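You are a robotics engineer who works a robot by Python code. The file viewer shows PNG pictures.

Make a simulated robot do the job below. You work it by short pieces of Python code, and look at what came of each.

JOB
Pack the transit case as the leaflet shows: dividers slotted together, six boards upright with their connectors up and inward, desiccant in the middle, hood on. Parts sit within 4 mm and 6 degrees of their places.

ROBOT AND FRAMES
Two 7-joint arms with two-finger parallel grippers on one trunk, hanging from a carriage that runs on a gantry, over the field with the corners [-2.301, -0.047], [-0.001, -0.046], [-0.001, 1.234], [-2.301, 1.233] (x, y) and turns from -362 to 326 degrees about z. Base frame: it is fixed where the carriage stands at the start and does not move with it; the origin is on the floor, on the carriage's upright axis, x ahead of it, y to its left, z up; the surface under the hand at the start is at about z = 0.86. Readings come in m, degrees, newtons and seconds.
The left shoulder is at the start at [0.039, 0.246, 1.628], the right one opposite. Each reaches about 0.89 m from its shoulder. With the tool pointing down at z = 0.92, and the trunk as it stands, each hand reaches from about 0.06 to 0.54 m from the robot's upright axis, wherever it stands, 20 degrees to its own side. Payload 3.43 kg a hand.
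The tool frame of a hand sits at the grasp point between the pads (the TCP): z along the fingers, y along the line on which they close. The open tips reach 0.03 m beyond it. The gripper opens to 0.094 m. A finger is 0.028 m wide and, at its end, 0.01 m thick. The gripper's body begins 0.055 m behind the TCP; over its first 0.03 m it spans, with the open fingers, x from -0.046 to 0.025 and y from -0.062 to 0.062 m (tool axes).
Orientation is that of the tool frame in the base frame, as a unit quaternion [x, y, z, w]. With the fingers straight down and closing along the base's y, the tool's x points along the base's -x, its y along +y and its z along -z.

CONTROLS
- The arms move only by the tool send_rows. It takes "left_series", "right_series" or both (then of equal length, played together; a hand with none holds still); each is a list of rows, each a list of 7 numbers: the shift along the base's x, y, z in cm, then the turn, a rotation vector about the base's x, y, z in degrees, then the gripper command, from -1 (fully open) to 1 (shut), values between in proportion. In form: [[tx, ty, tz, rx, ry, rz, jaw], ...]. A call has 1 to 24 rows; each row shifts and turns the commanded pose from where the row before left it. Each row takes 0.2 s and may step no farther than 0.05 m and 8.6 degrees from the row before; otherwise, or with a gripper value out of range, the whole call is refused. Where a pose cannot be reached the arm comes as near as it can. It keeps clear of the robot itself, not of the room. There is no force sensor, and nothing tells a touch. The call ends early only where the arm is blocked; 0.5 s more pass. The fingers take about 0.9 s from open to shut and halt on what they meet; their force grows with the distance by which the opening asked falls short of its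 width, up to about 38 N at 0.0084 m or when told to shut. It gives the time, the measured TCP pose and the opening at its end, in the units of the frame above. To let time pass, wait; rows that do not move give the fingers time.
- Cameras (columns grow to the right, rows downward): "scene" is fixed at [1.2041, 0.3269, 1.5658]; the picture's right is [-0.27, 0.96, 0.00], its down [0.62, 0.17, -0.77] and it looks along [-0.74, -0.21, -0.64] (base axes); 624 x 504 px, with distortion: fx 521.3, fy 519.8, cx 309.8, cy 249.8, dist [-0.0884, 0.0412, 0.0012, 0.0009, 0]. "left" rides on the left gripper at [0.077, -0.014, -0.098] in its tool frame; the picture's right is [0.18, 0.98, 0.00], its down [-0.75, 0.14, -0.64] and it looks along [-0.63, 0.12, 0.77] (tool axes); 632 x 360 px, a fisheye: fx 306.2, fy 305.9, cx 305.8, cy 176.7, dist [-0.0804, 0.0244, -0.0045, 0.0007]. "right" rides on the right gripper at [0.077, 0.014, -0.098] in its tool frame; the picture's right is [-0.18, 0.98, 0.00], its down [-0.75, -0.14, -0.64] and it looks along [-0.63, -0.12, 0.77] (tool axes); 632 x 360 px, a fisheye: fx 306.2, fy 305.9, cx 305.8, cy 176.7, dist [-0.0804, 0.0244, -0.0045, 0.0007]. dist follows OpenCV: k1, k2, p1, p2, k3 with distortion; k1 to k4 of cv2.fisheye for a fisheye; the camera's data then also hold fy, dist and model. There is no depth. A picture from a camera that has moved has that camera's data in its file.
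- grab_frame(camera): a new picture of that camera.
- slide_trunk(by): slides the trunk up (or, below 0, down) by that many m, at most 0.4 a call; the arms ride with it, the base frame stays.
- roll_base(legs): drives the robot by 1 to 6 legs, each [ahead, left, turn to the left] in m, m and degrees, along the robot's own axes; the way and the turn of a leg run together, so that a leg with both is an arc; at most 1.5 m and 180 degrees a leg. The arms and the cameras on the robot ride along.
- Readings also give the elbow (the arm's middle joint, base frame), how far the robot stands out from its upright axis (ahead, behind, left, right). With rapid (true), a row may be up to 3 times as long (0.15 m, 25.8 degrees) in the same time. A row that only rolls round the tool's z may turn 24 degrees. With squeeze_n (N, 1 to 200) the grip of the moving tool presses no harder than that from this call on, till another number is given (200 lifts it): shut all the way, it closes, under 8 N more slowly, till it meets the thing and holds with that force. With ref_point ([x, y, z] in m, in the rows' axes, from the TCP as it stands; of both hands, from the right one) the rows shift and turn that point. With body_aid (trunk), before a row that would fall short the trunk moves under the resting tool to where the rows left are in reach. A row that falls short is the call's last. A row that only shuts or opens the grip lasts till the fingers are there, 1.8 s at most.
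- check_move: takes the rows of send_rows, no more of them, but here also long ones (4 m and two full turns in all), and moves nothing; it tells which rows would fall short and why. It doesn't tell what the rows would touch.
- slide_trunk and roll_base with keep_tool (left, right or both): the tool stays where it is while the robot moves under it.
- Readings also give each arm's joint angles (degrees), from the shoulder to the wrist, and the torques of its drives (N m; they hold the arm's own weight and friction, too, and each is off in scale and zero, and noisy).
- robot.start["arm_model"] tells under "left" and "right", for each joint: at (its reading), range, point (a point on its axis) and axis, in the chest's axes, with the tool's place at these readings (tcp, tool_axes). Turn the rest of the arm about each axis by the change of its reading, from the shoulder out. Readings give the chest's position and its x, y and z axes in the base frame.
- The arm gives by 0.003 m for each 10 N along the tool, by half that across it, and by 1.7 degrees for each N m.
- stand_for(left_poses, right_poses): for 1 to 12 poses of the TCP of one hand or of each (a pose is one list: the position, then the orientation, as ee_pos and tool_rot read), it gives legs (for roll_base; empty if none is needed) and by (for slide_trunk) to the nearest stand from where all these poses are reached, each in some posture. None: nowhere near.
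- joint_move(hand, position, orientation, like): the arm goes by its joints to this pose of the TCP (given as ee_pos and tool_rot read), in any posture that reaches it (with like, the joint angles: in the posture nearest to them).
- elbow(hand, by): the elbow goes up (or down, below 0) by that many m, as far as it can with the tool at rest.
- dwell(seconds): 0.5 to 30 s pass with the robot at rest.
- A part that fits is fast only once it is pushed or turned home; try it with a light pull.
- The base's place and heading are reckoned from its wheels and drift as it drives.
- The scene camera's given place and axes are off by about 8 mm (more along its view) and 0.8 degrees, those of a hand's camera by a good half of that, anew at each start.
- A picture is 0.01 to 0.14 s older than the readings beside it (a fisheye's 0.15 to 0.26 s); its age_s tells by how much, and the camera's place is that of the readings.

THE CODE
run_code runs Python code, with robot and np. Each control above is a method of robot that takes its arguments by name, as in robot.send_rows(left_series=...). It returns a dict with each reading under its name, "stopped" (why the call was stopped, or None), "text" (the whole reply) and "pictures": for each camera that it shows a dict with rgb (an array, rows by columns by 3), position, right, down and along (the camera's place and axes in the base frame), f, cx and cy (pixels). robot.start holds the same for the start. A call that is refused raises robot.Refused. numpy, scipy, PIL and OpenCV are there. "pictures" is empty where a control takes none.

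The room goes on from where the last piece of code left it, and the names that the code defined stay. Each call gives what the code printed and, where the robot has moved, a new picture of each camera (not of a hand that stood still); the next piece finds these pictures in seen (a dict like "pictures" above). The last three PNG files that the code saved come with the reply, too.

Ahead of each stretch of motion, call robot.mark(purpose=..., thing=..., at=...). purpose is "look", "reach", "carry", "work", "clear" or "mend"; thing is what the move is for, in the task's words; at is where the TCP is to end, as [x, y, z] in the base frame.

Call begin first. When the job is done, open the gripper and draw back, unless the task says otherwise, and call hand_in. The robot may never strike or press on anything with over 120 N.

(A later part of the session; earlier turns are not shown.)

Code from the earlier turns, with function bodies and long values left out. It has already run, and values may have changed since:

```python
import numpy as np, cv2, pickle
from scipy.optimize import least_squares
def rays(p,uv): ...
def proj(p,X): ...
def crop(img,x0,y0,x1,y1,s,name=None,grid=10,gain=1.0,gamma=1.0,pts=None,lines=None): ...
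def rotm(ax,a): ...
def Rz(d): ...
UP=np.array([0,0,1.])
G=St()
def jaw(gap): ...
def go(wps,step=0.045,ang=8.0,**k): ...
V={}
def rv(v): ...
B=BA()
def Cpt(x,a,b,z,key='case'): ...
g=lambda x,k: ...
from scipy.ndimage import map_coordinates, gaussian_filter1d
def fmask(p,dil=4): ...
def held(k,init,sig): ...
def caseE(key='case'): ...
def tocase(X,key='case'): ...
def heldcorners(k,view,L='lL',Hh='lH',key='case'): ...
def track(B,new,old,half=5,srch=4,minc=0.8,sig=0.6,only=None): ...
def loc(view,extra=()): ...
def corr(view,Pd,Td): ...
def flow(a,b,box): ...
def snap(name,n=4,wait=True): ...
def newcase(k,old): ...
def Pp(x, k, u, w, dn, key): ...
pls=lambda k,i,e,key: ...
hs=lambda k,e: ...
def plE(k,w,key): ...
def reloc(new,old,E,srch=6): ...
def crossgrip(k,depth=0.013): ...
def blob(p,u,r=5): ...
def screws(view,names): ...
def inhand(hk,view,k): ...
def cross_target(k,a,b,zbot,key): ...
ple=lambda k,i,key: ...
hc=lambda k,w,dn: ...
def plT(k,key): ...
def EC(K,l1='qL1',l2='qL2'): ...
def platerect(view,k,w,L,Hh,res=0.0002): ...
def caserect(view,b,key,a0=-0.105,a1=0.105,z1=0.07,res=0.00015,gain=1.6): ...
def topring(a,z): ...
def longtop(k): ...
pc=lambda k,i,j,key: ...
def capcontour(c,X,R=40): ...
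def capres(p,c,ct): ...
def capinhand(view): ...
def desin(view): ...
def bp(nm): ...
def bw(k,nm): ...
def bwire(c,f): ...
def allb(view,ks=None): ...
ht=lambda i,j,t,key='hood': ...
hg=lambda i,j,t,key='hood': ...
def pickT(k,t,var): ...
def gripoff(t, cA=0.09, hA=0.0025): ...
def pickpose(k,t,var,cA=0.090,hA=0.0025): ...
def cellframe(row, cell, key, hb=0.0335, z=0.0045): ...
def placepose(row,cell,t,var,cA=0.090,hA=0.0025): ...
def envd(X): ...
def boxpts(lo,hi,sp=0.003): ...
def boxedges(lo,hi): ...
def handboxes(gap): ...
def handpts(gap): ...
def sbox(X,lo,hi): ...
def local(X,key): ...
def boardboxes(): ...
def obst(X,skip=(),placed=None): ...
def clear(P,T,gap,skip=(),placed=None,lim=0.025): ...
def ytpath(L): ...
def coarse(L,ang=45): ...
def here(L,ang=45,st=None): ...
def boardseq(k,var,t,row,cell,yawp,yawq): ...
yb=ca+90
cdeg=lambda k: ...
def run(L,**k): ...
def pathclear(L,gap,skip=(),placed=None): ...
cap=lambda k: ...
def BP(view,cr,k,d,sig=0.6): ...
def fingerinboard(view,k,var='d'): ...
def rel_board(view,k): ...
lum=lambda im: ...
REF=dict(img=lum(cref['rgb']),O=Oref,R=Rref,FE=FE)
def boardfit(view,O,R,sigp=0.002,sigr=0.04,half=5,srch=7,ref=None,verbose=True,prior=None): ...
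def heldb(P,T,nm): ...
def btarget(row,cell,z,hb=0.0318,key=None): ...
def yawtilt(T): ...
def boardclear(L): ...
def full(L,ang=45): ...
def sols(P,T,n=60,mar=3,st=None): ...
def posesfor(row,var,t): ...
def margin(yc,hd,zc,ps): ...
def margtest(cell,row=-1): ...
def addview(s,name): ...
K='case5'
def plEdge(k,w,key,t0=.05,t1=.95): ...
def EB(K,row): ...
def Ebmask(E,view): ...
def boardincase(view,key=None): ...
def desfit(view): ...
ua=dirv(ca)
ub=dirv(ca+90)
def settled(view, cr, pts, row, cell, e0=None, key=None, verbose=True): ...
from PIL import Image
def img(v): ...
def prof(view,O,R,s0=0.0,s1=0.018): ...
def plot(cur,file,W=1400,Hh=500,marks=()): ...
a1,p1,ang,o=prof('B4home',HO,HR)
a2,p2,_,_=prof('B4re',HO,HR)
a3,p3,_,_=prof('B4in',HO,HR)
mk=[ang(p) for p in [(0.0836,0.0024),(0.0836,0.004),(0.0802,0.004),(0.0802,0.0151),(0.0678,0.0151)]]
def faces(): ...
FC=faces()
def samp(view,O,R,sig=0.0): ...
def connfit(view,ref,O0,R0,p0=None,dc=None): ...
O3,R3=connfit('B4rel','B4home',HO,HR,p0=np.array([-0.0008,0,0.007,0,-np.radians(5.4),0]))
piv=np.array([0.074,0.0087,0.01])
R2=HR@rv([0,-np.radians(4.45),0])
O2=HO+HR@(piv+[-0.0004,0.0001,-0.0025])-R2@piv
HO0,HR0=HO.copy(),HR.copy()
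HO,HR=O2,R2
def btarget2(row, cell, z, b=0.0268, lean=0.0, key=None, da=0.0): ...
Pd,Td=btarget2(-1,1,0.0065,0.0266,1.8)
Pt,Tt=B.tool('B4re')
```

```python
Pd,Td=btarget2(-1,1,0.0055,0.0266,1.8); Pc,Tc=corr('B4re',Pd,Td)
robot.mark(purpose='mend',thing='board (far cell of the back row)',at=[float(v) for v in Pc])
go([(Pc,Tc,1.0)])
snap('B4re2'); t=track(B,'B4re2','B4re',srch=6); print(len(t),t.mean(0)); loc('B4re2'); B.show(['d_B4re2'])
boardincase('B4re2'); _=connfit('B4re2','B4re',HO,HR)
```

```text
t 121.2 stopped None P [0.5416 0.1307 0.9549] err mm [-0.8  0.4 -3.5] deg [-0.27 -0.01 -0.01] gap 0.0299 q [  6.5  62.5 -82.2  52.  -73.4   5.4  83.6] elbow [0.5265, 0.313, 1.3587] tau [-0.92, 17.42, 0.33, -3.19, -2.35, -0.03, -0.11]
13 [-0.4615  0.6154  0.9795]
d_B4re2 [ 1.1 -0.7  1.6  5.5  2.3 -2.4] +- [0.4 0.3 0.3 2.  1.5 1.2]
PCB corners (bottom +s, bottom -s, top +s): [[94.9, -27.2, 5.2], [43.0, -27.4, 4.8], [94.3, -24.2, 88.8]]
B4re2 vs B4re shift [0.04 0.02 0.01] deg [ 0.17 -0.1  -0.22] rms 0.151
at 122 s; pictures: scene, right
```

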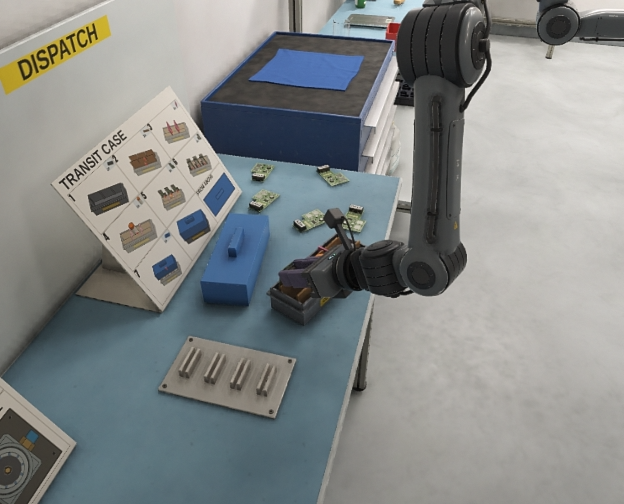

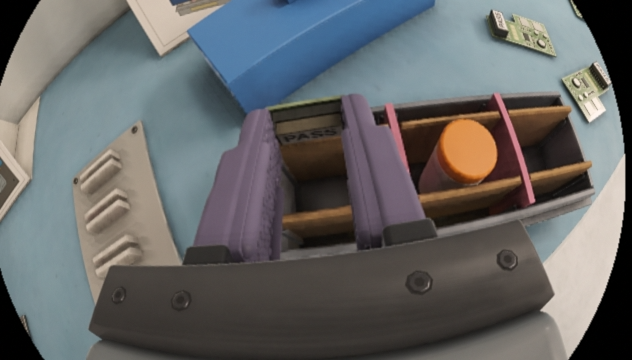

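```python
Pc=G.cP+ub*0.0013-ua*0.0006-UP*0.003
robot.mark(purpose='mend',thing='board (far cell of the back row)',at=[float(v) for v in Pc])
go([(Pc,G.cT,1.0)])
snap('B4re3'); t=track(B,'B4re3','B4re2',srch=6); print(len(t),t.mean(0)); loc('B4re3'); B.show(['d_B4re3'])
boardincase('B4re3'); _=connfit('B4re3','B4re',HO,HR)
```

```text
t 122.1 stopped None P [0.5424 0.1304 0.9543] err mm [ 0.1 -1.3 -1.1] deg [-0.59  0.2  -0.09] gap 0.0299 q [  6.8  61.7 -82.5  50.5 -73.8   5.7  83. ] elbow [0.5265, 0.312, 1.3549] tau [-0.2, 16.31, 0.9, -2.34, -1.53, 0.03, 0.04]
13 [0.1538 0.2308 0.9914]
d_B4re3 [ 1.6 -0.7  1.1  6.7  1.7 -1.2] +- [0.5 0.3 0.3 2.  1.5 1.2]
PCB corners (bottom +s, bottom -s, top +s): [[94.6, -27.2, 3.6], [42.7, -27.3, 3.2], [94.1, -23.6, 87.1]]
B4re3 vs B4re shift [-0.22  0.06 -0.09] deg [ 0.41  0.24 -0.49] rms 0.142
at 123 s; pictures: scene
```

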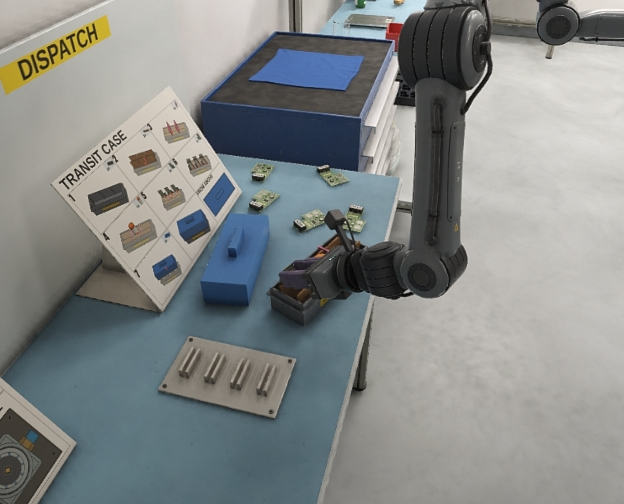

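```python
Pd,Td=btarget2(-1,1,0.0040,0.0259,1.7); Pc,Tc=corr('B4re3',Pd,Td); print(np.round(np.array([ua,ub,UP])@(Pc-G.cP)*1000,1),yawtilt(Tc),yawtilt(G.cT))
robot.mark(purpose='mend',thing='board (far cell of the back row)',at=[float(v) for v in Pc])
go([(Pc,Tc,1.0)])
snap('B4re4'); t=track(B,'B4re4','B4re3',srch=6); print(len(t),t.mean(0)); loc('B4re4'); B.show(['d_B4re4'])
boardincase('B4re4'); _=connfit('B4re4','B4re',HO,HR)
```

```text
[0.2 0.2 1. ] (np.float64(67.10995398866314), np.float64(-58.48133323085684)) (np.float64(67.27190179231681), np.float64(-59.208603225391))
t 123.1 stopped None P [0.5424 0.1308 0.9546] err mm [-0.2 -1.  -1.8] deg [-0.42  0.06  0.3 ] gap 0.0299 q [  6.3  62.6 -82.   52.1 -73.    5.6  83.3] elbow [0.5272, 0.3111, 1.3574] tau [0.5, 15.96, 1.28, -2.77, -1.45, 0.02, 0.13]
13 [-0.2308  1.      0.9925]
d_B4re4 [ 0.9 -1.2  1.3  5.7  2.  -3. ] +- [0.5 0.3 0.3 2.  1.5 1.2]
PCB corners (bottom +s, bottom -s, top +s): [[94.2, -25.5, 3.3], [42.3, -25.6, 3.3], [94.1, -23.2, 86.9]]
B4re4 vs B4re shift [-0.07  0.02 -0.04] deg [ 0.05 -0.   -0.08] rms 0.105
at 124 s; pictures: scene
```

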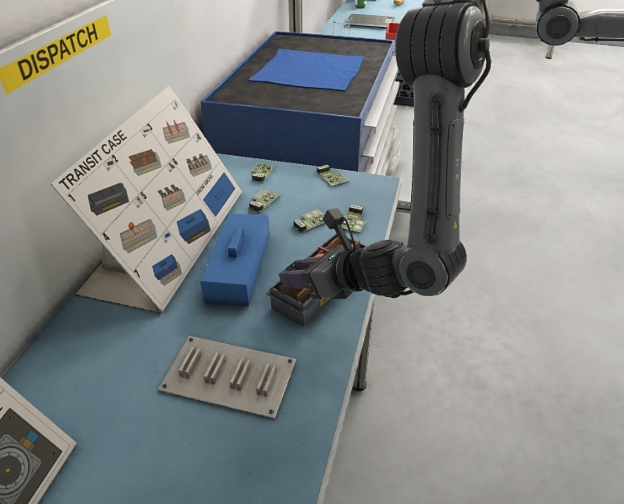

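```python
robot.mark(purpose='clear',thing='board (far cell of the back row)',at=[float(v) for v in G.cP])
go([(G.cP,G.cT,jaw(0.040))])
snap('B4rel2'); t=track(B,'B4rel2','B4re4',srch=6); print(len(t),t.mean(0)); loc('B4rel2'); B.show(['d_B4rel2'])
O3,R3=connfit('B4rel2','B4re4',HO,HR,p0=np.array([-0.0002,0,0.002,0,-np.radians(1.5),0]))
Pt,Tt=B.tool('B4rel2'); print([np.round(tocase(Pt+Tt@(O3+R3@p),K)*1000,1).tolist() for p in ((0,0.026,0.0035),(0,-0.026,0.0035),(0.0836,0,0.0035))])
ims=[cv2.resize(img(v)[60:260,200:440],None,fx=3,fy=3,interpolation=cv2.INTER_CUBIC) for v in ['B4re4','B4rel2']]
Image.fromarray(np.hstack(ims)).save('h.png')
```

```text
t 124.5 stopped None P [0.543  0.1315 0.9541] err mm [ 0.4 -0.3 -2.3] deg [0.1  0.21 0.26] gap 0.0398 q [  6.1  62.8 -81.9  52.2 -72.5   5.9  83. ] elbow [0.526, 0.3121, 1.3573] tau [-1.35, 17.95, 0.98, -2.44, -2.08, -0.15, 0.05]
13 [-0.1154  0.2308  0.9903]
d_B4rel2 [ 0.8 -1.   0.4  6.3  2.2 -2.9] +- [0.5 0.3 0.3 2.  1.5 1.2]
B4rel2 vs B4re4 shift [2.81 0.59 4.2 ] deg [-2.73 -3.01  5.07] rms 1.446
[[87.3, -25.0, 4.3], [35.6, -22.5, 9.1], [69.3, -18.0, 89.7]]
at 125 s; pictures: scene, right, h.png
```

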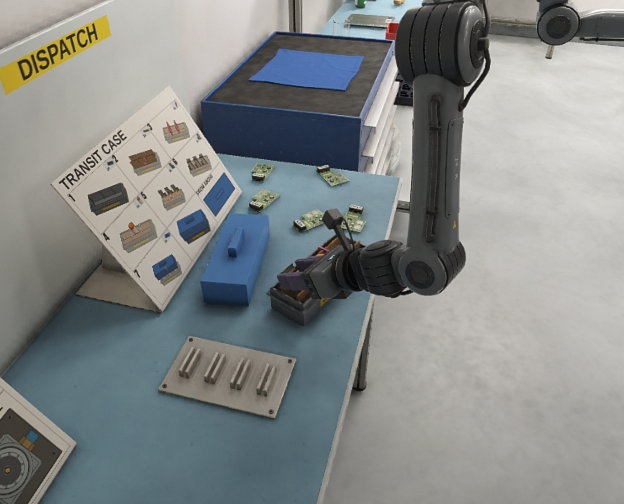

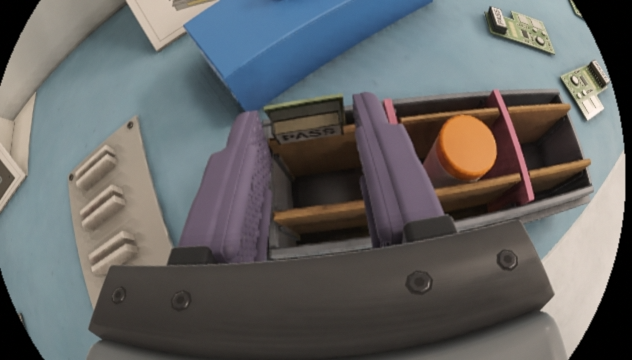

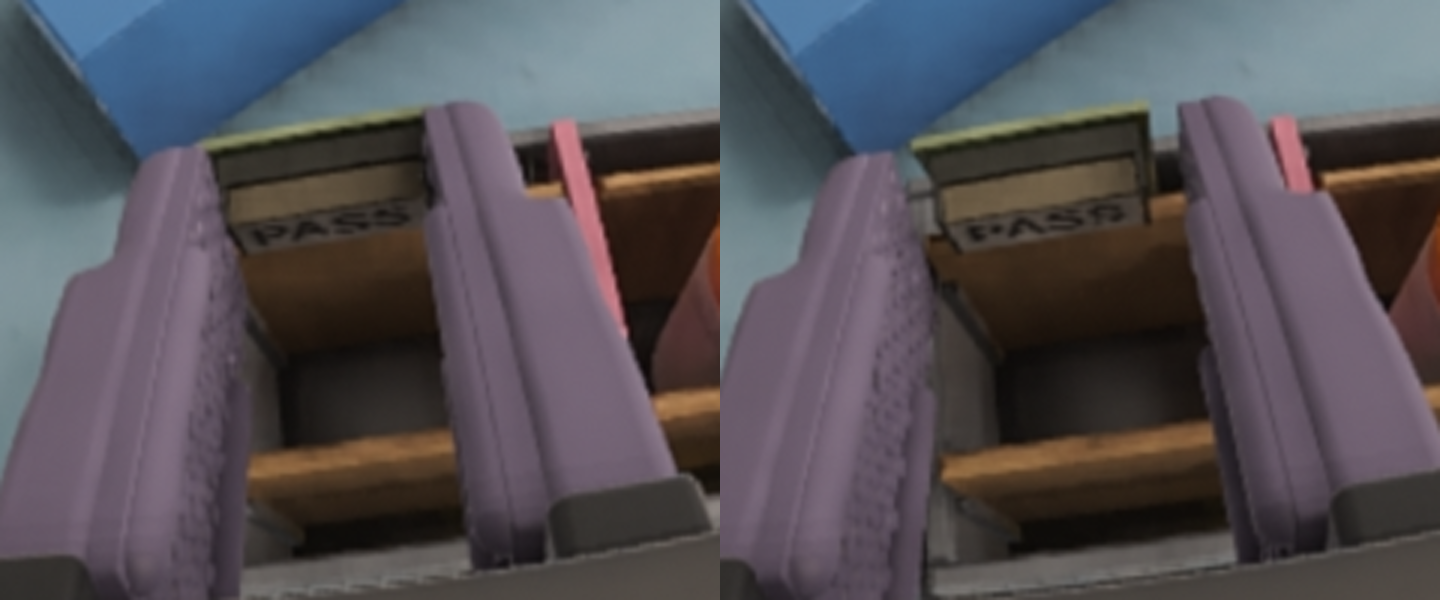

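```python
def conn4(view,ref,O0,R0,ths=(0,2,4),dh=(-0.002,0,0.002,0.004,0.006),key=None):
    tp=samp(ref,O0,R0); piv=np.array([0.074,0.0087,0.01])
    def pose(p): R1=R0@rv([p[3],p[4],0]); return O0+R0@(piv+p[:3])-R1@piv,R1
    def f(p): return np.r_[np.concatenate([(a-b) for a,b in zip(samp(view,*pose(p)),tp)]),p[0]/0.0003]
    c=[np.array([0,ds,h,0,-np.radians(h*750)]) for h in np.arange(-0.004,0.009,0.0004) for ds in np.arange(-0.002,0.0021,0.0005)]
    p=min(c,key=lambda p:np.sum(f(p)**2)); so=least_squares(f,p,x_scale=[1e-3]*3+[1e-2]*2,jac='3-point'); p=so.x; O,R=pose(p); Pt,Tt=B.tool(view)
    pts=[tocase(Pt+Tt@(O+R@q),key or K)*1000 for q in ((0,0,0.0035),(0.0836,0,0.0035))]
    print(view,'shift',np.round(p[:3]*1000,2),'deg',np.round(np.degrees(p[3:]),2),'rms %.2f'%np.sqrt(np.mean(so.fun**2)),'foot',np.round(pts[0],1),'top',np.round(pts[1],1),'lean %.1f'%np.degrees(np.arcsin(abs(pts[0][1]-pts[1][1])/83.6))); return O,R
O3,R3=conn4('B4rel2','B4re4',HO,HR); O4,R4=conn4('B4rel','B4rel2',O3,R3); _=conn4('B4re','B4re4',HO,HR)
```

```text
B4rel2 shift [ 0.38  0.62 -0.5 ] deg [ 0.47 -0.58] rms 0.47 foot [ 68.4 -26.1   2.8] top [ 68.8 -23.7  86.4] lean 1.6
B4rel shift [ 0.76 -0.55  9.45] deg [ 0.51 -0.47] rms 0.54 foot [ 68.6 -28.    3.1] top [ 69.2 -20.5  86.4] lean 5.2
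B4re shift [0. 0. 0.] deg [ 0. -0.] rms 0.11 foot [ 67.7 -27.2   3.3] top [ 68.5 -21.3  86.7] lean 4.1
at 125 s; pictures: none, as the robot has not moved
```

```python
Pt,Tt=B.tool('B4rel2'); ft_=Cpt(B.x,0.0682,-0.0265,0.0033,K); dR=rotm(ua,np.radians(2.8))
print('top moves',np.round(np.array([ua,ub,UP])@(dR@(UP*0.0836)-UP*0.0836)*1000,1))
Pd=ft_+dR@(Pt-ft_)+ub*0.0015+UP*0.0008; Td=dR@Tt; Pc,Tc=corr('B4rel2',Pd,Td); print(yawtilt(Tc),np.round(np.array([ua,ub,UP])@(Pc-G.cP)*1000,1))
robot.mark(purpose='mend',thing='board (far cell of the back row)',at=[float(v) for v in Pc])
go([(G.cP,G.cT,1.0),(Pc,Tc,1.0)],squeeze_n=22)
snap('B4re5'); t=track(B,'B4re5','B4re4',srch=8); print(len(t),t.mean(0)); loc('B4re5'); B.show(['d_B4re5'])
O5,R5=conn4('B4re5','B4re4',HO,HR)
```

```text
top moves [-0.  -4.1 -0.1]
(np.float64(67.06823066696998), np.float64(-55.681088686666335)) [ 0.  -3.   2.5]
t 126.8 stopped None P [0.5414 0.1289 0.9564] err mm [-0.  -0.1 -2.5] deg [-0.01  0.03 -0.08] gap 0.0301 q [  3.7  66.2 -80.1  57.9 -68.9   5.5  85.6] elbow [0.5338, 0.3042, 1.3781] tau [-1.5, 18.33, 0.61, -1.95, -1.93, 0.01, 0.0]
13 [-0.4423  1.3462  0.9803]
d_B4re5 [ 0.  -1.3  0.8  6.1  2.1 -1. ] +- [0.5 0.3 0.3 2.1 1.5 1.2]
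B4re5 shift [ 0.27 -0.15 -0.32] deg [ 0.2  -0.08] rms 0.44 foot [ 67.6 -23.6   3. ] top [ 67.6 -26.   86.5] lean 1.7
at 127 s; pictures: scene, right
```

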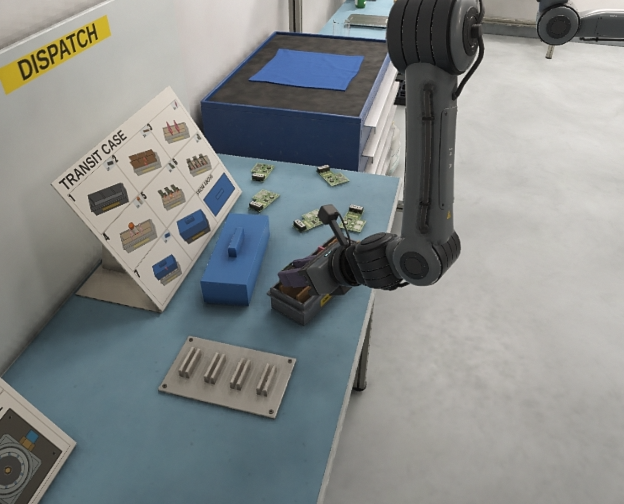

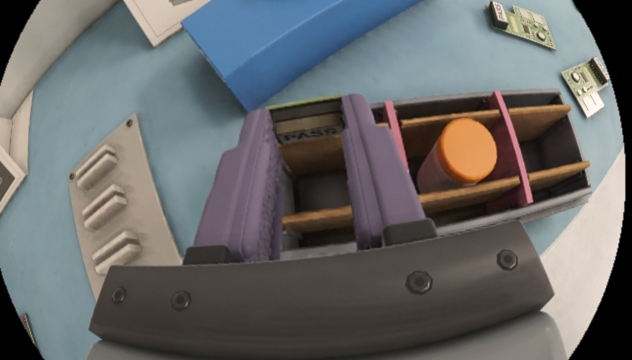

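```python
print(type(B.obs),len(B.obs),[o for o in B.obs if o[0]=='B4re5'][:2])
def resid(view):
    c=B.cam(view)
    for o in B.obs:
        if o[0]==view and callable(o[1]):
            try:
                X=o[1](B.x); print(np.round(tocase(X,K)*1000,0),np.round(proj(c,X)[0]-np.array(o[2]),2))
            except Exception as e: print('edge',o[1:3],e); break
resid('B4re5'); print(); resid('B4rel2')
# rectified views of the divider top plane in both pictures
def rectv(view,z,a0,a1,b0,b1,s=8,key=None):
    A,Bb=np.meshgrid(np.arange(a1,a0,-1/s),np.arange(b0,b1,1/s)); c=B.x[key or K]; R=Rz(np.degrees(c[2]))
    X=np.c_[A.ravel(),Bb.ravel(),np.full(A.size,z)]/1000@R.T+[c[0],c[1],g(B.x,'zT')]; u=proj(B.cam(view),X).astype(np.float32)
    return cv2.remap(img(view),u[:,0].reshape(A.shape),u[:,1].reshape(A.shape),cv2.INTER_CUBIC)
ims=[rectv(v,61,-110,110,-45,-5,6) for v in ['B4home','B4rel2','B4re5']]
for im in ims:
    for b in (-22.1,-18.3): im[int((b+45)*6),::3]=(0,255,0)
Image.fromarray(np.vstack(ims)).save('h.png')
```

```text
<class 'list'> 793 [('B4re5', 'p', <function c_out.<locals>.<lambda> at 0x7f10b592df80>, array([557.688 ,  90.3623]), 0.6, 'TB4re4v(1322, 318)'), ('B4re5', 'p', <function c_out.<locals>.<lambda> at 0x7f10b592dda0>, array([587.3053, 193.0133]), 0.6, 'TB4re4v(1418, 655)')]
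at 127 s; pictures: h.png
```

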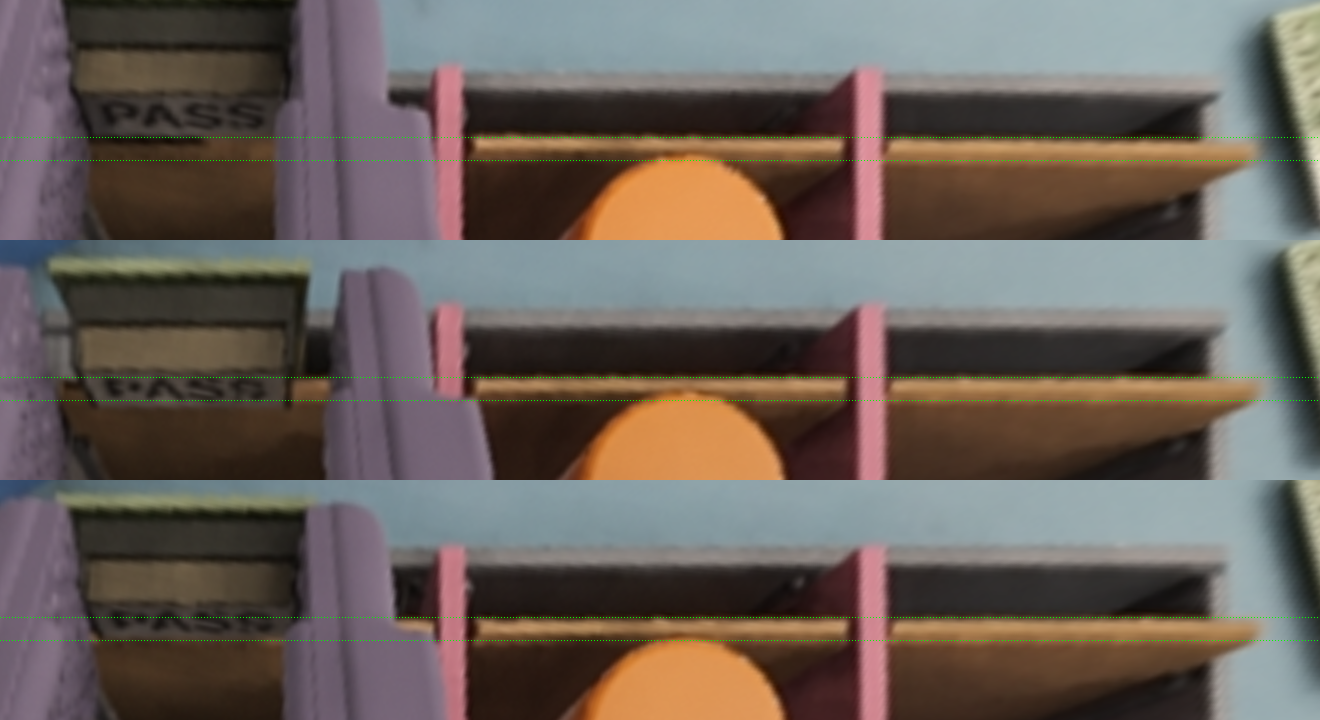

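```python
def resid(view):
    c=B.cam(view); out=[]
    for o in B.obs:
        if o[0]==view and o[1]=='p':
            X=o[2](B.x); out.append((np.round(tocase(X,K)*1000,0),proj(c,X)[0]-np.array(o[3])))
    return out
for r in zip(*[resid(v) for v in ('B4home','B4re','B4re4','B4rel2','B4re5')]): print(r[0][0],*[np.round(q[1],1) for q in r])
B.show([k for k in B.x if k not in ('',) and not k.startswith('d_') and not k.startswith('B')])
```

```text
[-104.  -39.   51.] [ 0.5 -3. ] [ 0.7 -1.8] [ 0.6 -1.7] [ 0.7 -1.7] [ 0.4 -1.7]
[-104.   39.   51.] [ 0.8 -0.5] [0.5 0.5] [1.  0.3] [1.1 0.3] [ 3.5 -0.4]
[-99. -20.  61.] [ 2.6 -4.2] [ 2.3 -3.3] [ 1.8 -2.7] [ 1.6 -2.6] [ 1.5 -2.5]
[-99.  20.  61.] [ 0.6 -0.7] [0.2 0.4] [0.1 0.4] [0.1 0.5] [0.  0.8]
[-31. -33.  62.] [-1.1 -0.3] [-1.5  0.4] [-1.3  0.6] [-1.4  0.7] [-1.7  0.8]
[-35. -33.  62.] [-2.3 -2.2] [-2.8 -2. ] [-2.5 -1.7] [-2.7 -1.5] [-2.7 -0.8]
[-185. -110.    4.] [-0.4 -0.2] [-0.2  0.8] [-0.2  0.7] [-0.4  0.5] [-0.1  0.5]
[-105. -135.    4.] [ 0.5 -0.5] [1.1 0.5] [0.9 0.2] [1.3 0.5] [1.1 0.7]
[-170. -126.    7.] [-0.3  0. ] [0.  0.8] [0.2 0.8] [0.1 0.9] [0.2 0.6]
[-172.  -81.    4.] [-0.7 -1.4] [-0.7 -0.4] [-0.5 -0.1] [-0.6 -0.3] [-0.4 -0.2]
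[-193.  -76.    7.] [0.1 0.3] [-0.1  1.2] [-0.1  1. ] [-0.1  1.1] [-0.2  1. ]
[255. -96.   5.] [0.3 1. ] [0.7 0.3] [0.4 0.3] [0.5 0.3] [0.3 0.2]
[349. -56.   5.] [0.1 1.4] [0.1 0.5] [-0.   0.3] [0.2 0.2] [0.  0.2]
mount [-7.7 -3.2 10.3 -2.2 -2.  -1. ] +- 
scene [-10.5  -5.8  -1.   -2.3   2.5  -9.7] +- 
L0 [ 6.9 -2.6 -5.  14.3  1.3 -0.1] +- 
zT [859.8] +- 
case [ 470.7  150.2 -390.3] +- 
cL [104.5] +- 
cW [38.5] +- 
cH [51.3] +- 
ct [4.] +- 
cf [2.7] +- 
fl [5.1] +- 
fz [40.2] +- 
eb [20.1] +- 
sa [34.] +- 
rs [4.2] +- 
rz [48.5] +- 
rp [2.3] +- 
pz [6.5] +- 
lL [98.9] +- 
lH [55.2] +- 
dt [3.7] +- 
sw [2.8] +- 
sd [26.7] +- 
xL [33.2] +- 
xH [56.4] +- 
xt [4.1] +- 
fw [13.6] +- 
ftz [29.4] +- 
gap0 [0.8] +- 
L1 [718.6 -13.3  -0.2  -2.2] +- 
L2 [718.8  31.5   1.6   0.1] +- 
C1 [718.9  76.3   2.1  49.4] +- 
C2 [718.8 121.5   1.1  54.5] +- 
snf [667.8 144.4 865.8] +- 
sff [770.1 144.7 865.8] +- 
snb [668.3 -37.1 865.1] +- 
pnf [658.9 153.  862.9] +- 
pff [777.6 153.3 864.3] +- 
pnb [659.9 -46.1 860.8] +- 
des [833.3 123.1 924.3] +- 
hta [571.1 -53.9 915.5] +- 
htb [558.3  30.2 915.3] +- 
lfc [ 618.5 -118.9  862.8] +- 
rail [ 23.   47.7 -55. ] +- 
rs1 [ 23.9  39.6 -63.9] +- 
rs2 [ 24.   21.6 -63.9] +- 
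tedge [246.6  -0.1] +- 
eH [51.6] +- 
hL1 [-0.6 -0.  22.1  2.  -4.3 -1.1] +- 
hL2 [ 0.2 -0.1 21.3 -7.6 -4.8 -0.7] +- 
case2 [ 468.   149.5 -393.7] +- 
pL1 [  1.  -20.6  59.   -1.   -0.1] +- 
sfb [769.9 -37.  865.2] +- 
hC1 [ 0.2 -0.  17.1 -2.8 -0.3 -0.2] +- 
case3 [ 468.4  149.2 -395.7] +- 
qL1 [  0.6 -20.   59.6   0.    0. ] +- 
qL2 [ 1.1 20.2 59.5  0.3 -1. ] +- 
hC2 [-0.4 -0.  16.3 -0.7 -1.2 -2.5] +- 
case4 [ 469.6  149.  -395.5] +- 
rL1 [  0.3 -19.9  61.2  -2.2   0. ] +- 
rL2 [-0.1 20.3 60.9 -2.3 -3.8] +- 
pC1 [-33.4   0.3  62.3] +- 
bL [83.6] +- 
bW [51.9] +- 
bN [35.] +- 
bS [46.1] +- 
bt [4.] +- 
kc [74.] +- 
ks [8.7] +- 
kl [15.4] +- 
kw [6.2] +- 
kh [15.1] +- 
hood [457.1 -26.4 135.5] +- 
hL [108.6] +- 
hW [42.9] +- 
hH [54.6] +- 
gL [34.4] +- 
gW [7.3] +- 
gH [75.1] +- 
cap [19.  15.3  7.1] +- 
cab [-72.6 127.7 963.8] +- 
case5 [ 469.3  149.4 -394.7] +-
at 127 s; pictures: none, as the robot has not moved
```

```python
robot.mark(purpose='clear',thing='board (far cell of the back row)',at=[float(v) for v in G.cP])
go([(G.cP,G.cT,jaw(0.040))])
snap('B4rel3'); t=track(B,'B4rel3','B4re5',srch=6); print(len(t),t.mean(0)); loc('B4rel3'); B.show(['d_B4rel3'])
O6,R6=conn4('B4rel3','B4rel2',O3,R3); _=conn4('B4rel3','B4re5',O5,R5)
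ims=[rectv(v,87,-40,120,-45,15,8) for v in ['B4rel','B4rel2','B4rel3']]
for im in ims:
    for b in (-28.4,-25.7,-22.1): im[int((b+45)*8),::4]=(255,0,255)
    for a in (68.2+25.95,68.2-9.05): im[::4,int((120-a)*8)]=(255,0,255)
Image.fromarray(np.vstack(ims)).save('h.png')
```

```text
t 128.0 stopped None P [0.5415 0.1288 0.9567] err mm [ 0.1 -0.2 -2.2] deg [-0.04 -0.11 -0.01] gap 0.0398 q [  3.6  66.3 -80.1  58.2 -68.8   5.3  85.7] elbow [0.5359, 0.2999, 1.3765] tau [-1.31, 17.77, 0.29, -2.73, -2.17, -0.06, -0.03]
13 [-0.3462  1.4231  0.9971]
d_B4rel3 [ 0.1 -1.3  0.8  6.   2.4 -1.4] +- [0.5 0.3 0.3 2.1 1.5 1.2]
B4rel3 shift [-0.19 -0.41  0.5 ] deg [-0.17 -0.21] rms 0.47 foot [ 68.1 -24.3   2.9] top [ 68.  -25.6  86.5] lean 0.9
B4rel3 shift [0.04 0.35 0.35] deg [ 0.3  -0.83] rms 0.47 foot [ 68.1 -24.4   3.1] top [ 68.  -25.6  86.7] lean 0.8
at 129 s; pictures: scene, right, h.png
```

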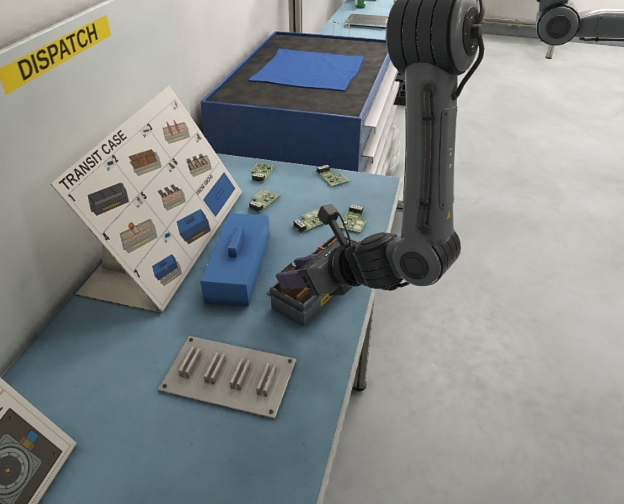

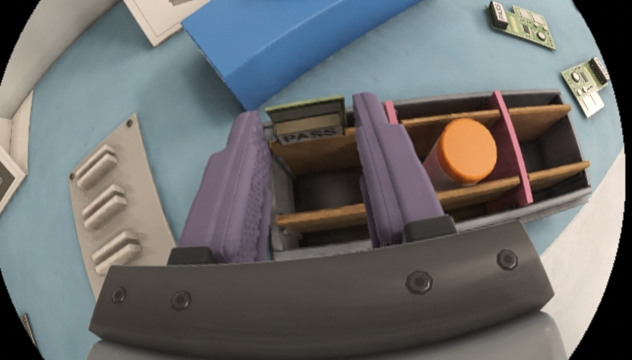

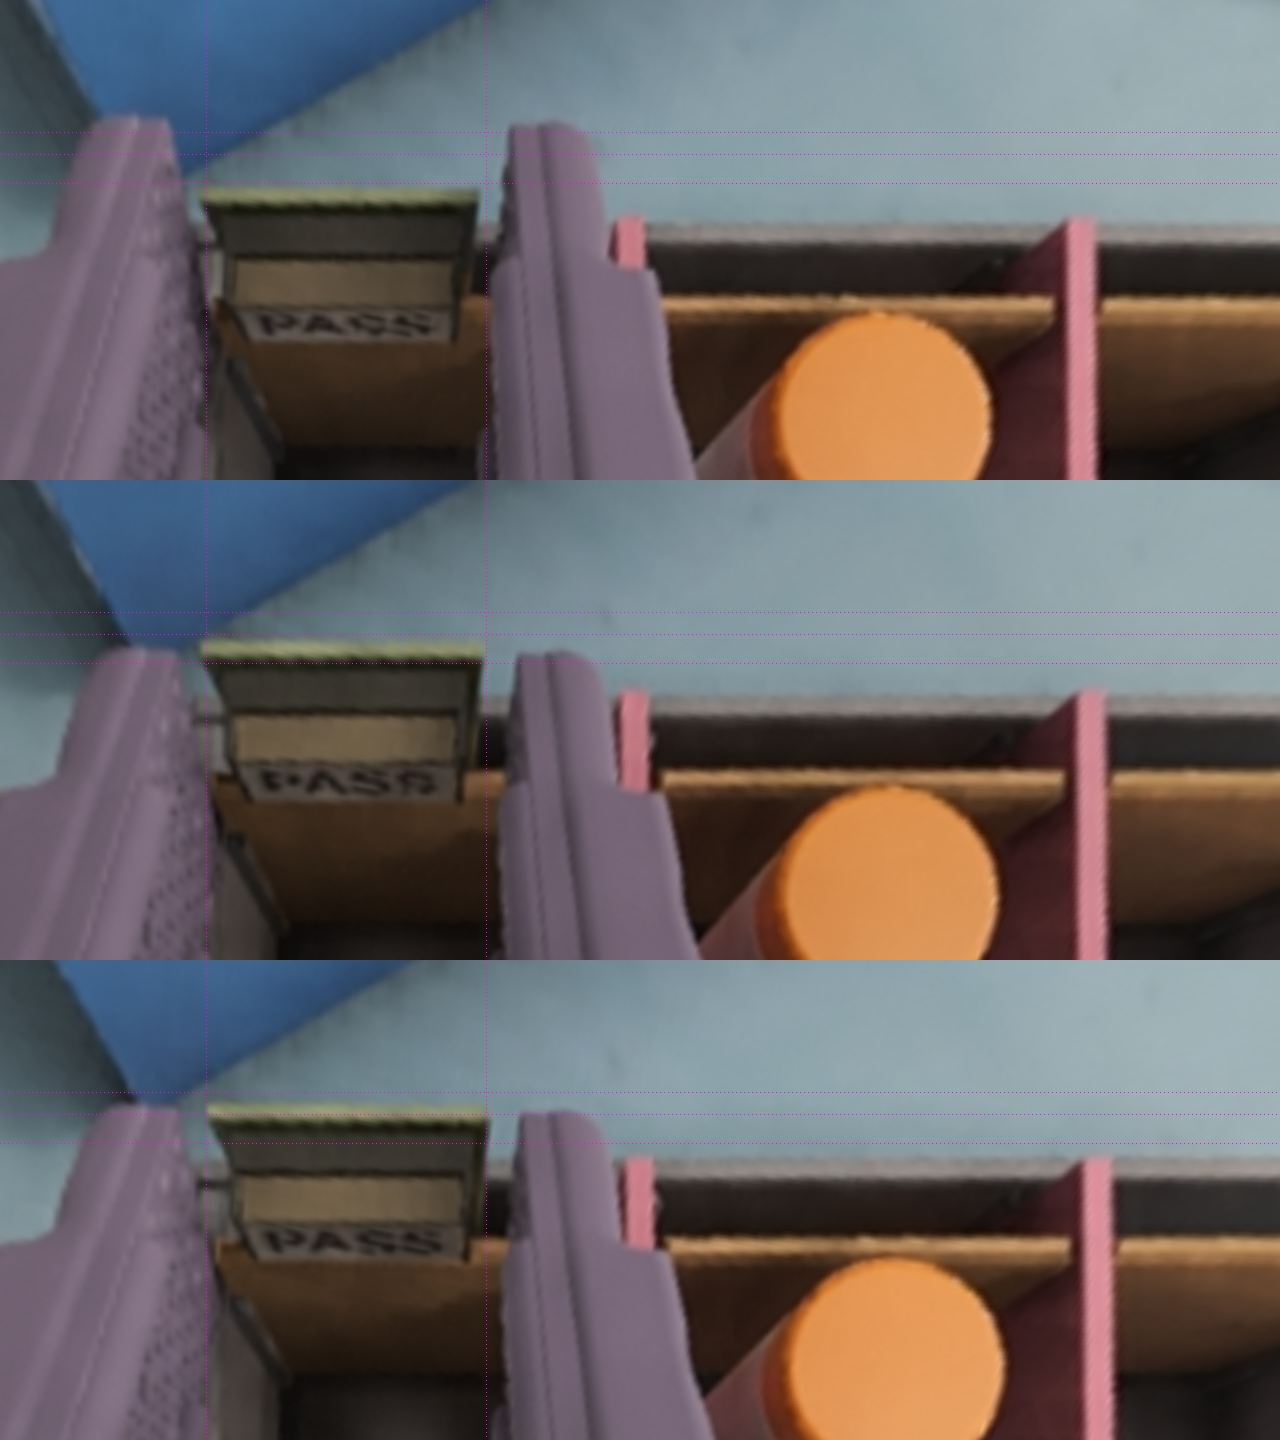

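```python
G.placed.append((-1,1)); G.hold=None; HO,HR=HO0.copy(),HR0.copy()
k='B6'; y6=cdeg(k)-180; Pp6,Tp6=pickpose(k,30,'d',0.090,0.002); print(y6,yawtilt(Tp6),Pp6)
y0,t0=yawtilt(G.cT); P0=G.cP.copy(); pre=Pp6+UP*0.04
L=[(P0,y0,t0),(P0+UP*0.032+ub*0.004,y0,t0,jaw(0.040),0.02),(P0*0.8+pre*0.2+UP*0.055,y0-12,t0+14,jaw(0.044)),(P0*0.3+pre*0.7+UP*0.045,y0*0.25+y6*0.75,t0*0.25+30*0.75,jaw(0.044)),(pre,y6,30,jaw(0.044))]
print(len(ytpath(L)),pathclear(L[1:],0.044)); print(here(L+[(Pp6,y6,30)]))
print(pathclear([(pre,y6,30),(Pp6,y6,30)],0.044))
Pq,Tq=placepose(-1,0,30,'d',0.091,0.002); print(yawtilt(Tq)); print(pathclear([(Pq+UP*0.04,yb,-60),(Pq,yb,-60)],0.040), '|', pathclear([(Pq+UP*0.04,yb,-60),(Pq,yb,-60)],0.030))
```

```text
-7.632730053353015 (np.float64(-7.632730053353069), np.float64(29.999999999999996)) [0.1894 0.1703 0.8943]
18 
6 rows: ok
tip/table:2 tip/B6:4 fin/B6:15 fin/table:19
(np.float64(67.3857055109287), np.float64(-60.00000000000001))
tip/des:5 tip/case:9 fin/des:11 fin/case:19 tip/p-11:20 | tip/des:4 tip/case:9 fin/des:11 fin/case:19
at 129 s; pictures: scene
```

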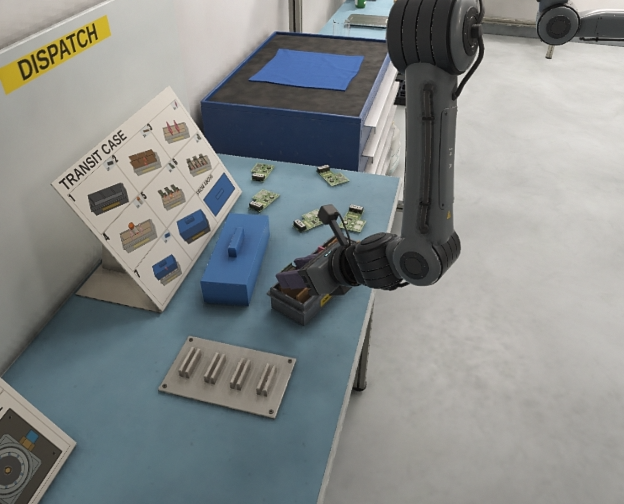

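```python
cellframe.__defaults__=(0.0292,0.0035)
def matchb(view,O,R,half=5,srch=9,ref=None,thr=0.72):
    ref=ref or REF; c=B.handcam(np.zeros(3),np.eye(3),base=V[view]['hand']); I=lum(c['rgb']); mk=fmask(c,1); ob=[]
    for F in ref['FE']:
        u=proj(c,O+R@F)[0]
        if not(6<u[0]<625 and 6<u[1]<350) or mk[int(u[1]),int(u[0])]: continue
        k=4; a=np.arange(-half*k,half*k+1)/k; U,W=np.meshgrid(u[0]+a,u[1]+a); d=rays(c,np.c_[U.ravel(),W.ravel()])@R; o=(c['position']-O)@R
        Xb=o+d*((F[2]-o[2])/d[:,2])[:,None]; q=proj(c,Xb@ref['R'].T+ref['O']).astype(np.float32)
        tp=cv2.remap(ref['img'],q[:,0].reshape(U.shape),q[:,1].reshape(U.shape),cv2.INTER_CUBIC)
        a=np.arange(-(half+srch)*k,(half+srch)*k+1)/k; U,W=np.meshgrid(u[0]+a,u[1]+a)
        m=cv2.matchTemplate(cv2.remap(I,U.astype(np.float32),W.astype(np.float32),cv2.INTER_CUBIC),tp,cv2.TM_CCOEFF_NORMED); _,mx,_,lc=cv2.minMaxLoc(m)
        if mx>thr: ob.append((F,u+np.array(lc)/k-srch,mx,np.array(lc)/k-srch))
    return ob
robot.mark(purpose='clear',thing='board (far cell of the back row)',at=[float(v) for v in L[1][0]])
robot.mark(purpose='reach',thing='board',at=[float(v) for v in Pp6])
run(L)
snap('B6pre')
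ob=matchb('B6pre',*rel_board('B6pre','B6'))
for o in ob: print(np.round(o[0]*1000,1),np.round(o[3],2),round(o[2],2))
crop(img('B6pre'),220,40,420,200,6,'h.png',lines=allb('B6pre',['B6']))
```

```text
t 132.8 stopped None P [0.19   0.1691 0.9312] err mm [ 0.6 -1.2 -3.1] deg [-0.07 -0.07 -0.1 ] gap 0.0439 q [-51.3  21.9 -63.5  88.6  83.7 -39.7  87.7] elbow [0.2752, 0.1002, 1.3275] tau [-15.49, 1.14, -4.38, 3.07, 0.91, 0.06, 0.05]
[74.3 18.8 15.1] [-1.   1.5] 0.95
[74.4 12.4 15.1] [-1.   1.5] 0.94
[74.5  5.7 15.1] [-1.   1.5] 0.89
[74.5 -0.3 15.1] [-1.5   1.75] 0.88
[39.2 11.3  5.2] [-1.75  1.75] 0.92
[20.9 15.   7.1] [-1.  1.] 0.98
[37.7 23.1  4.5] [-1.25  0.75] 0.88
[36.3 -1.9  4.5] [-1.25  0.5 ] 0.85
[20.5 -1.   6. ] [-1.   1.5] 0.9
[ 9.1 -1.   6. ] [-1.25  1.25] 0.9
[ 4.1 23.   4. ] [-1.25 -0.25] 0.85
[4.5 5.8 4.5] [-1.   0.5] 0.8
at 133 s; pictures: scene, right, h.png
```

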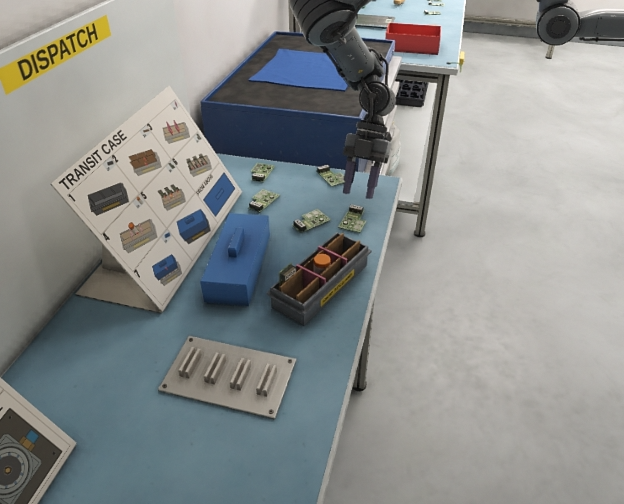

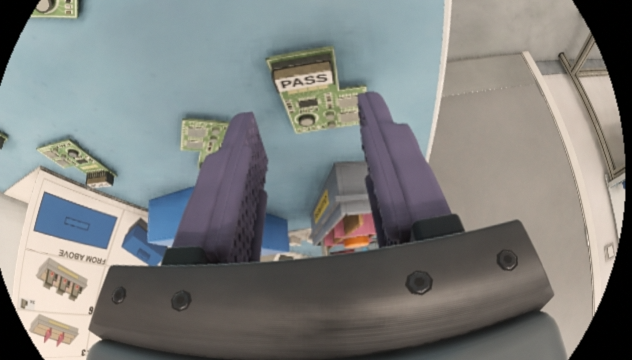

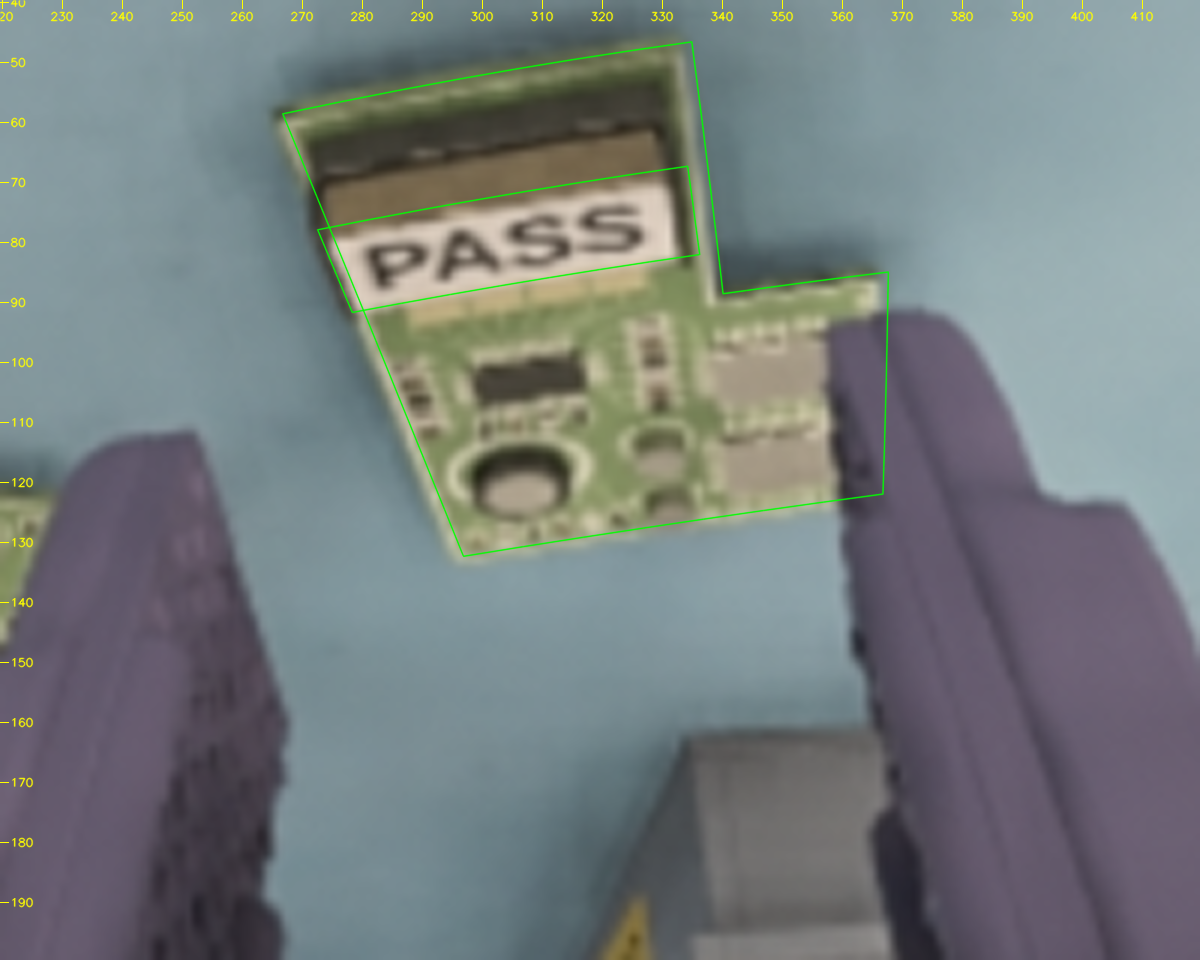

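```python
def lying(view,k,srch=9,sig=0.5):
    ob=matchb(view,*rel_board(view,k),srch=srch)
    B.obs[:]=[o for o in B.obs if not(o[0]==view and str(o[5]).startswith('FE'+k))]
    for i,(F,uv,mx,_) in enumerate(ob): B.obs.append((view,'p',(lambda x,F=F:Cpt(x,F[0],F[1],F[2],k)),np.array(uv),sig,'FE%s_%d'%(k,i)))
    loc(view,[k]); c=B.cam(view); r=np.array([proj(c,Cpt(B.x,*F,k))[0]-uv for F,uv,_,_ in ob])
    print(view,'n',len(ob),'rms %.2f'%np.sqrt((r**2).mean()),k,np.round(B.x[k][:2]*1000,1),round(cdeg(k),2),'d',np.round(B.x['d_'+view]*1000,1))
lying('B6pre','B6')
Pp6,Tp6=pickpose('B6',30,'d',0.090,0.002); Pc,Tc=corr('B6pre',Pp6,Tp6); print(np.round((Pc-G.cP)*1000,1),yawtilt(Tc))
fingerinboard('B6pre','B6'); _=boardfit('B6pre',*rel_board('B6pre','B6'))
for v in ('B4pre','B4at'): print(v,np.round((V[v]['P']-V[v]['cP'])*1000,1),np.round(B.x['d_'+v]*1000,1)); fingerinboard(v,'B4')
```

```text
B6pre n 12 rms 0.36 B6 [283.9 165.3] 172.19 d [-0.   0.   0.1 -0.6 -0.8  0. ]
[  0.2  -0.4 -36.8] (np.float64(-7.69671457584315), np.float64(29.879395363747513))
A [90.2  8.3 38.9] B [66.6  8.3 52.5] closing axis [ 0.0011 -1.     -0.0008] tip face over PCB end 38.7
B6pre n 12 ncc 0.89 rms px 0.33 shift mm [ 0.3 -0.1  0.3] deg [-0.42 -0.12 -0.08]
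B4pre [ 0.7 -1.1  0.2] [ 0.2 -0.4  0.7 -0.1  0.  -1.4]
A [92.5  9.5 43.1] B [68.9  9.5 56.7] closing axis [ 0.0017 -1.     -0.0001] tip face over PCB end 44.3
B4at [ 2.  -0.6  0.7] [-0.5  0.   0.1 -0.4  0.7 -1.1]
A [85.9  9.2  4. ] B [62.3  9.3 17.6] closing axis [-0.0055 -1.      0.0005] tip face over PCB end 1.3
at 133 s; pictures: none, as the robot has not moved
```

```python
go([(Pc+UP*0.008,Tc,jaw(0.044),0.03),(Pc,Tc,jaw(0.044))])
snap('B6at'); lying('B6at','B6'); fingerinboard('B6at','B6'); _=boardfit('B6at',*rel_board('B6at','B6'))
crop(img('B6at'),220,60,420,220,6,'h.png',lines=allb('B6at',['B6']))
```

```text
t 134.2 stopped None P [0.1918 0.1692 0.8951] err mm [ 2.2 -0.7 -2.3] deg [-0.02 -0.19 -0.  ] gap 0.0439 q [-50.3  18.6 -59.   81.3  75.9 -37.8  92.6] elbow [0.2582, 0.1086, 1.3152] tau [-15.42, 0.58, -3.79, 1.69, 0.8, -0.06, -0.02]
B6at n 12 rms 2.46 B6 [284.4 165.1] 172.01 d [-0.  -0.  -0.5  0.4  0.2 -0. ]
A [89.   8.5  2.2] B [65.5  8.4 15.8] closing axis [ 0.0053 -1.      0.0016] tip face over PCB end 1.4
B6at n 12 ncc 0.91 rms px 0.40 shift mm [-0.3  0.  -0.1] deg [-0.24 -0.13  0.11]
at 135 s; pictures: scene, right, h.png
```

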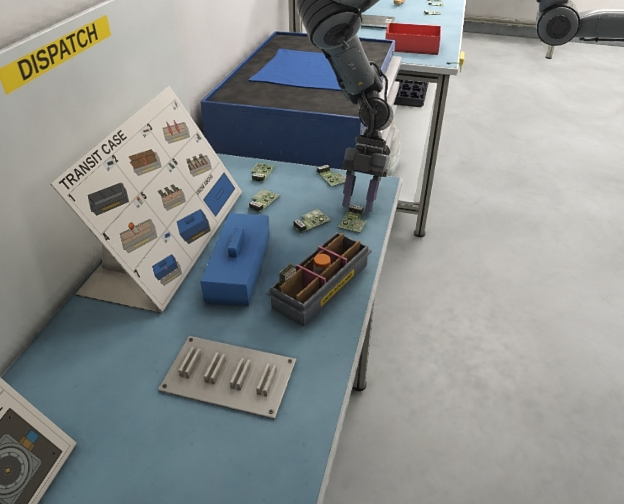

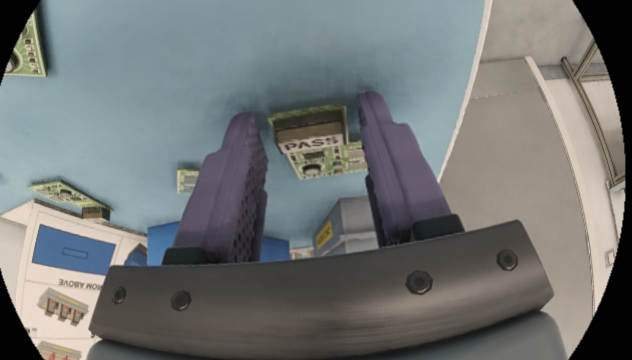

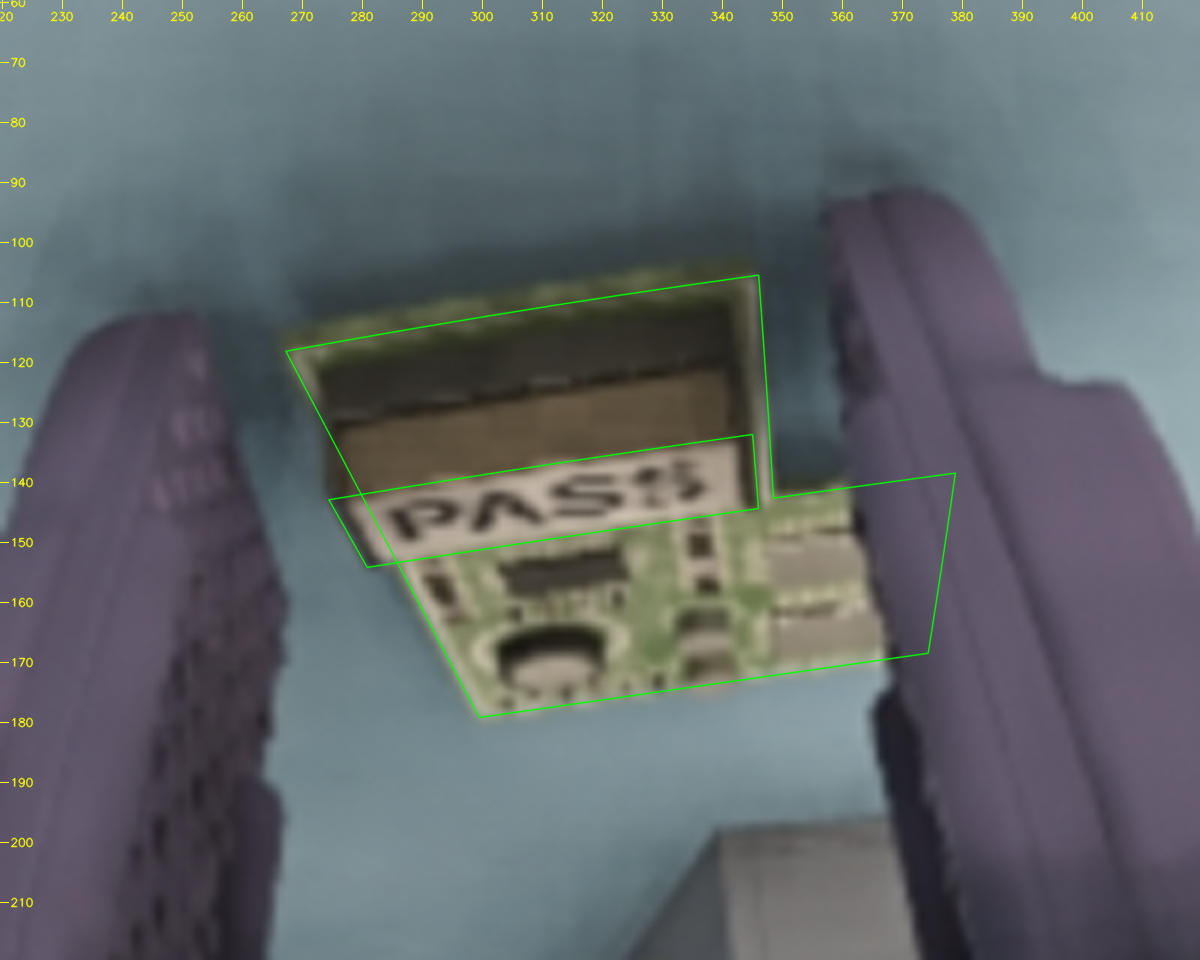

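```python
go([(G.cP,G.cT,1.0)],squeeze_n=22)
snap('B6grip',wait=False)
O0,R0=rel_board('B6at','B6'); HO,HR=boardfit('B6grip',O0,R0)
print('A in board',np.round(HR.T@(np.array([0.0136,0,0.0296])-HO)*1000,1))
crop(img('B6grip'),220,60,420,220,6,'h.png')
```

```text
t 135.6 stopped None P [0.1918 0.1693 0.8948] err mm [ 2.2 -0.6 -2.6] deg [-0.02 -0.19 -0.  ] gap 0.0304 q [-50.3  18.6 -59.   81.3  75.8 -37.8  92.7] elbow [0.2582, 0.1086, 1.3152] tau [-16.18, 0.86, -3.79, 2.47, 0.89, 0.02, -0.02]
B6grip n 12 ncc 0.90 rms px 0.34 shift mm [-1.4 -0.1 -0.5] deg [-0.37 -0.02 -0.31]
A in board [90.4  8.8  2.7]
at 136 s; pictures: scene, right, h.png
```

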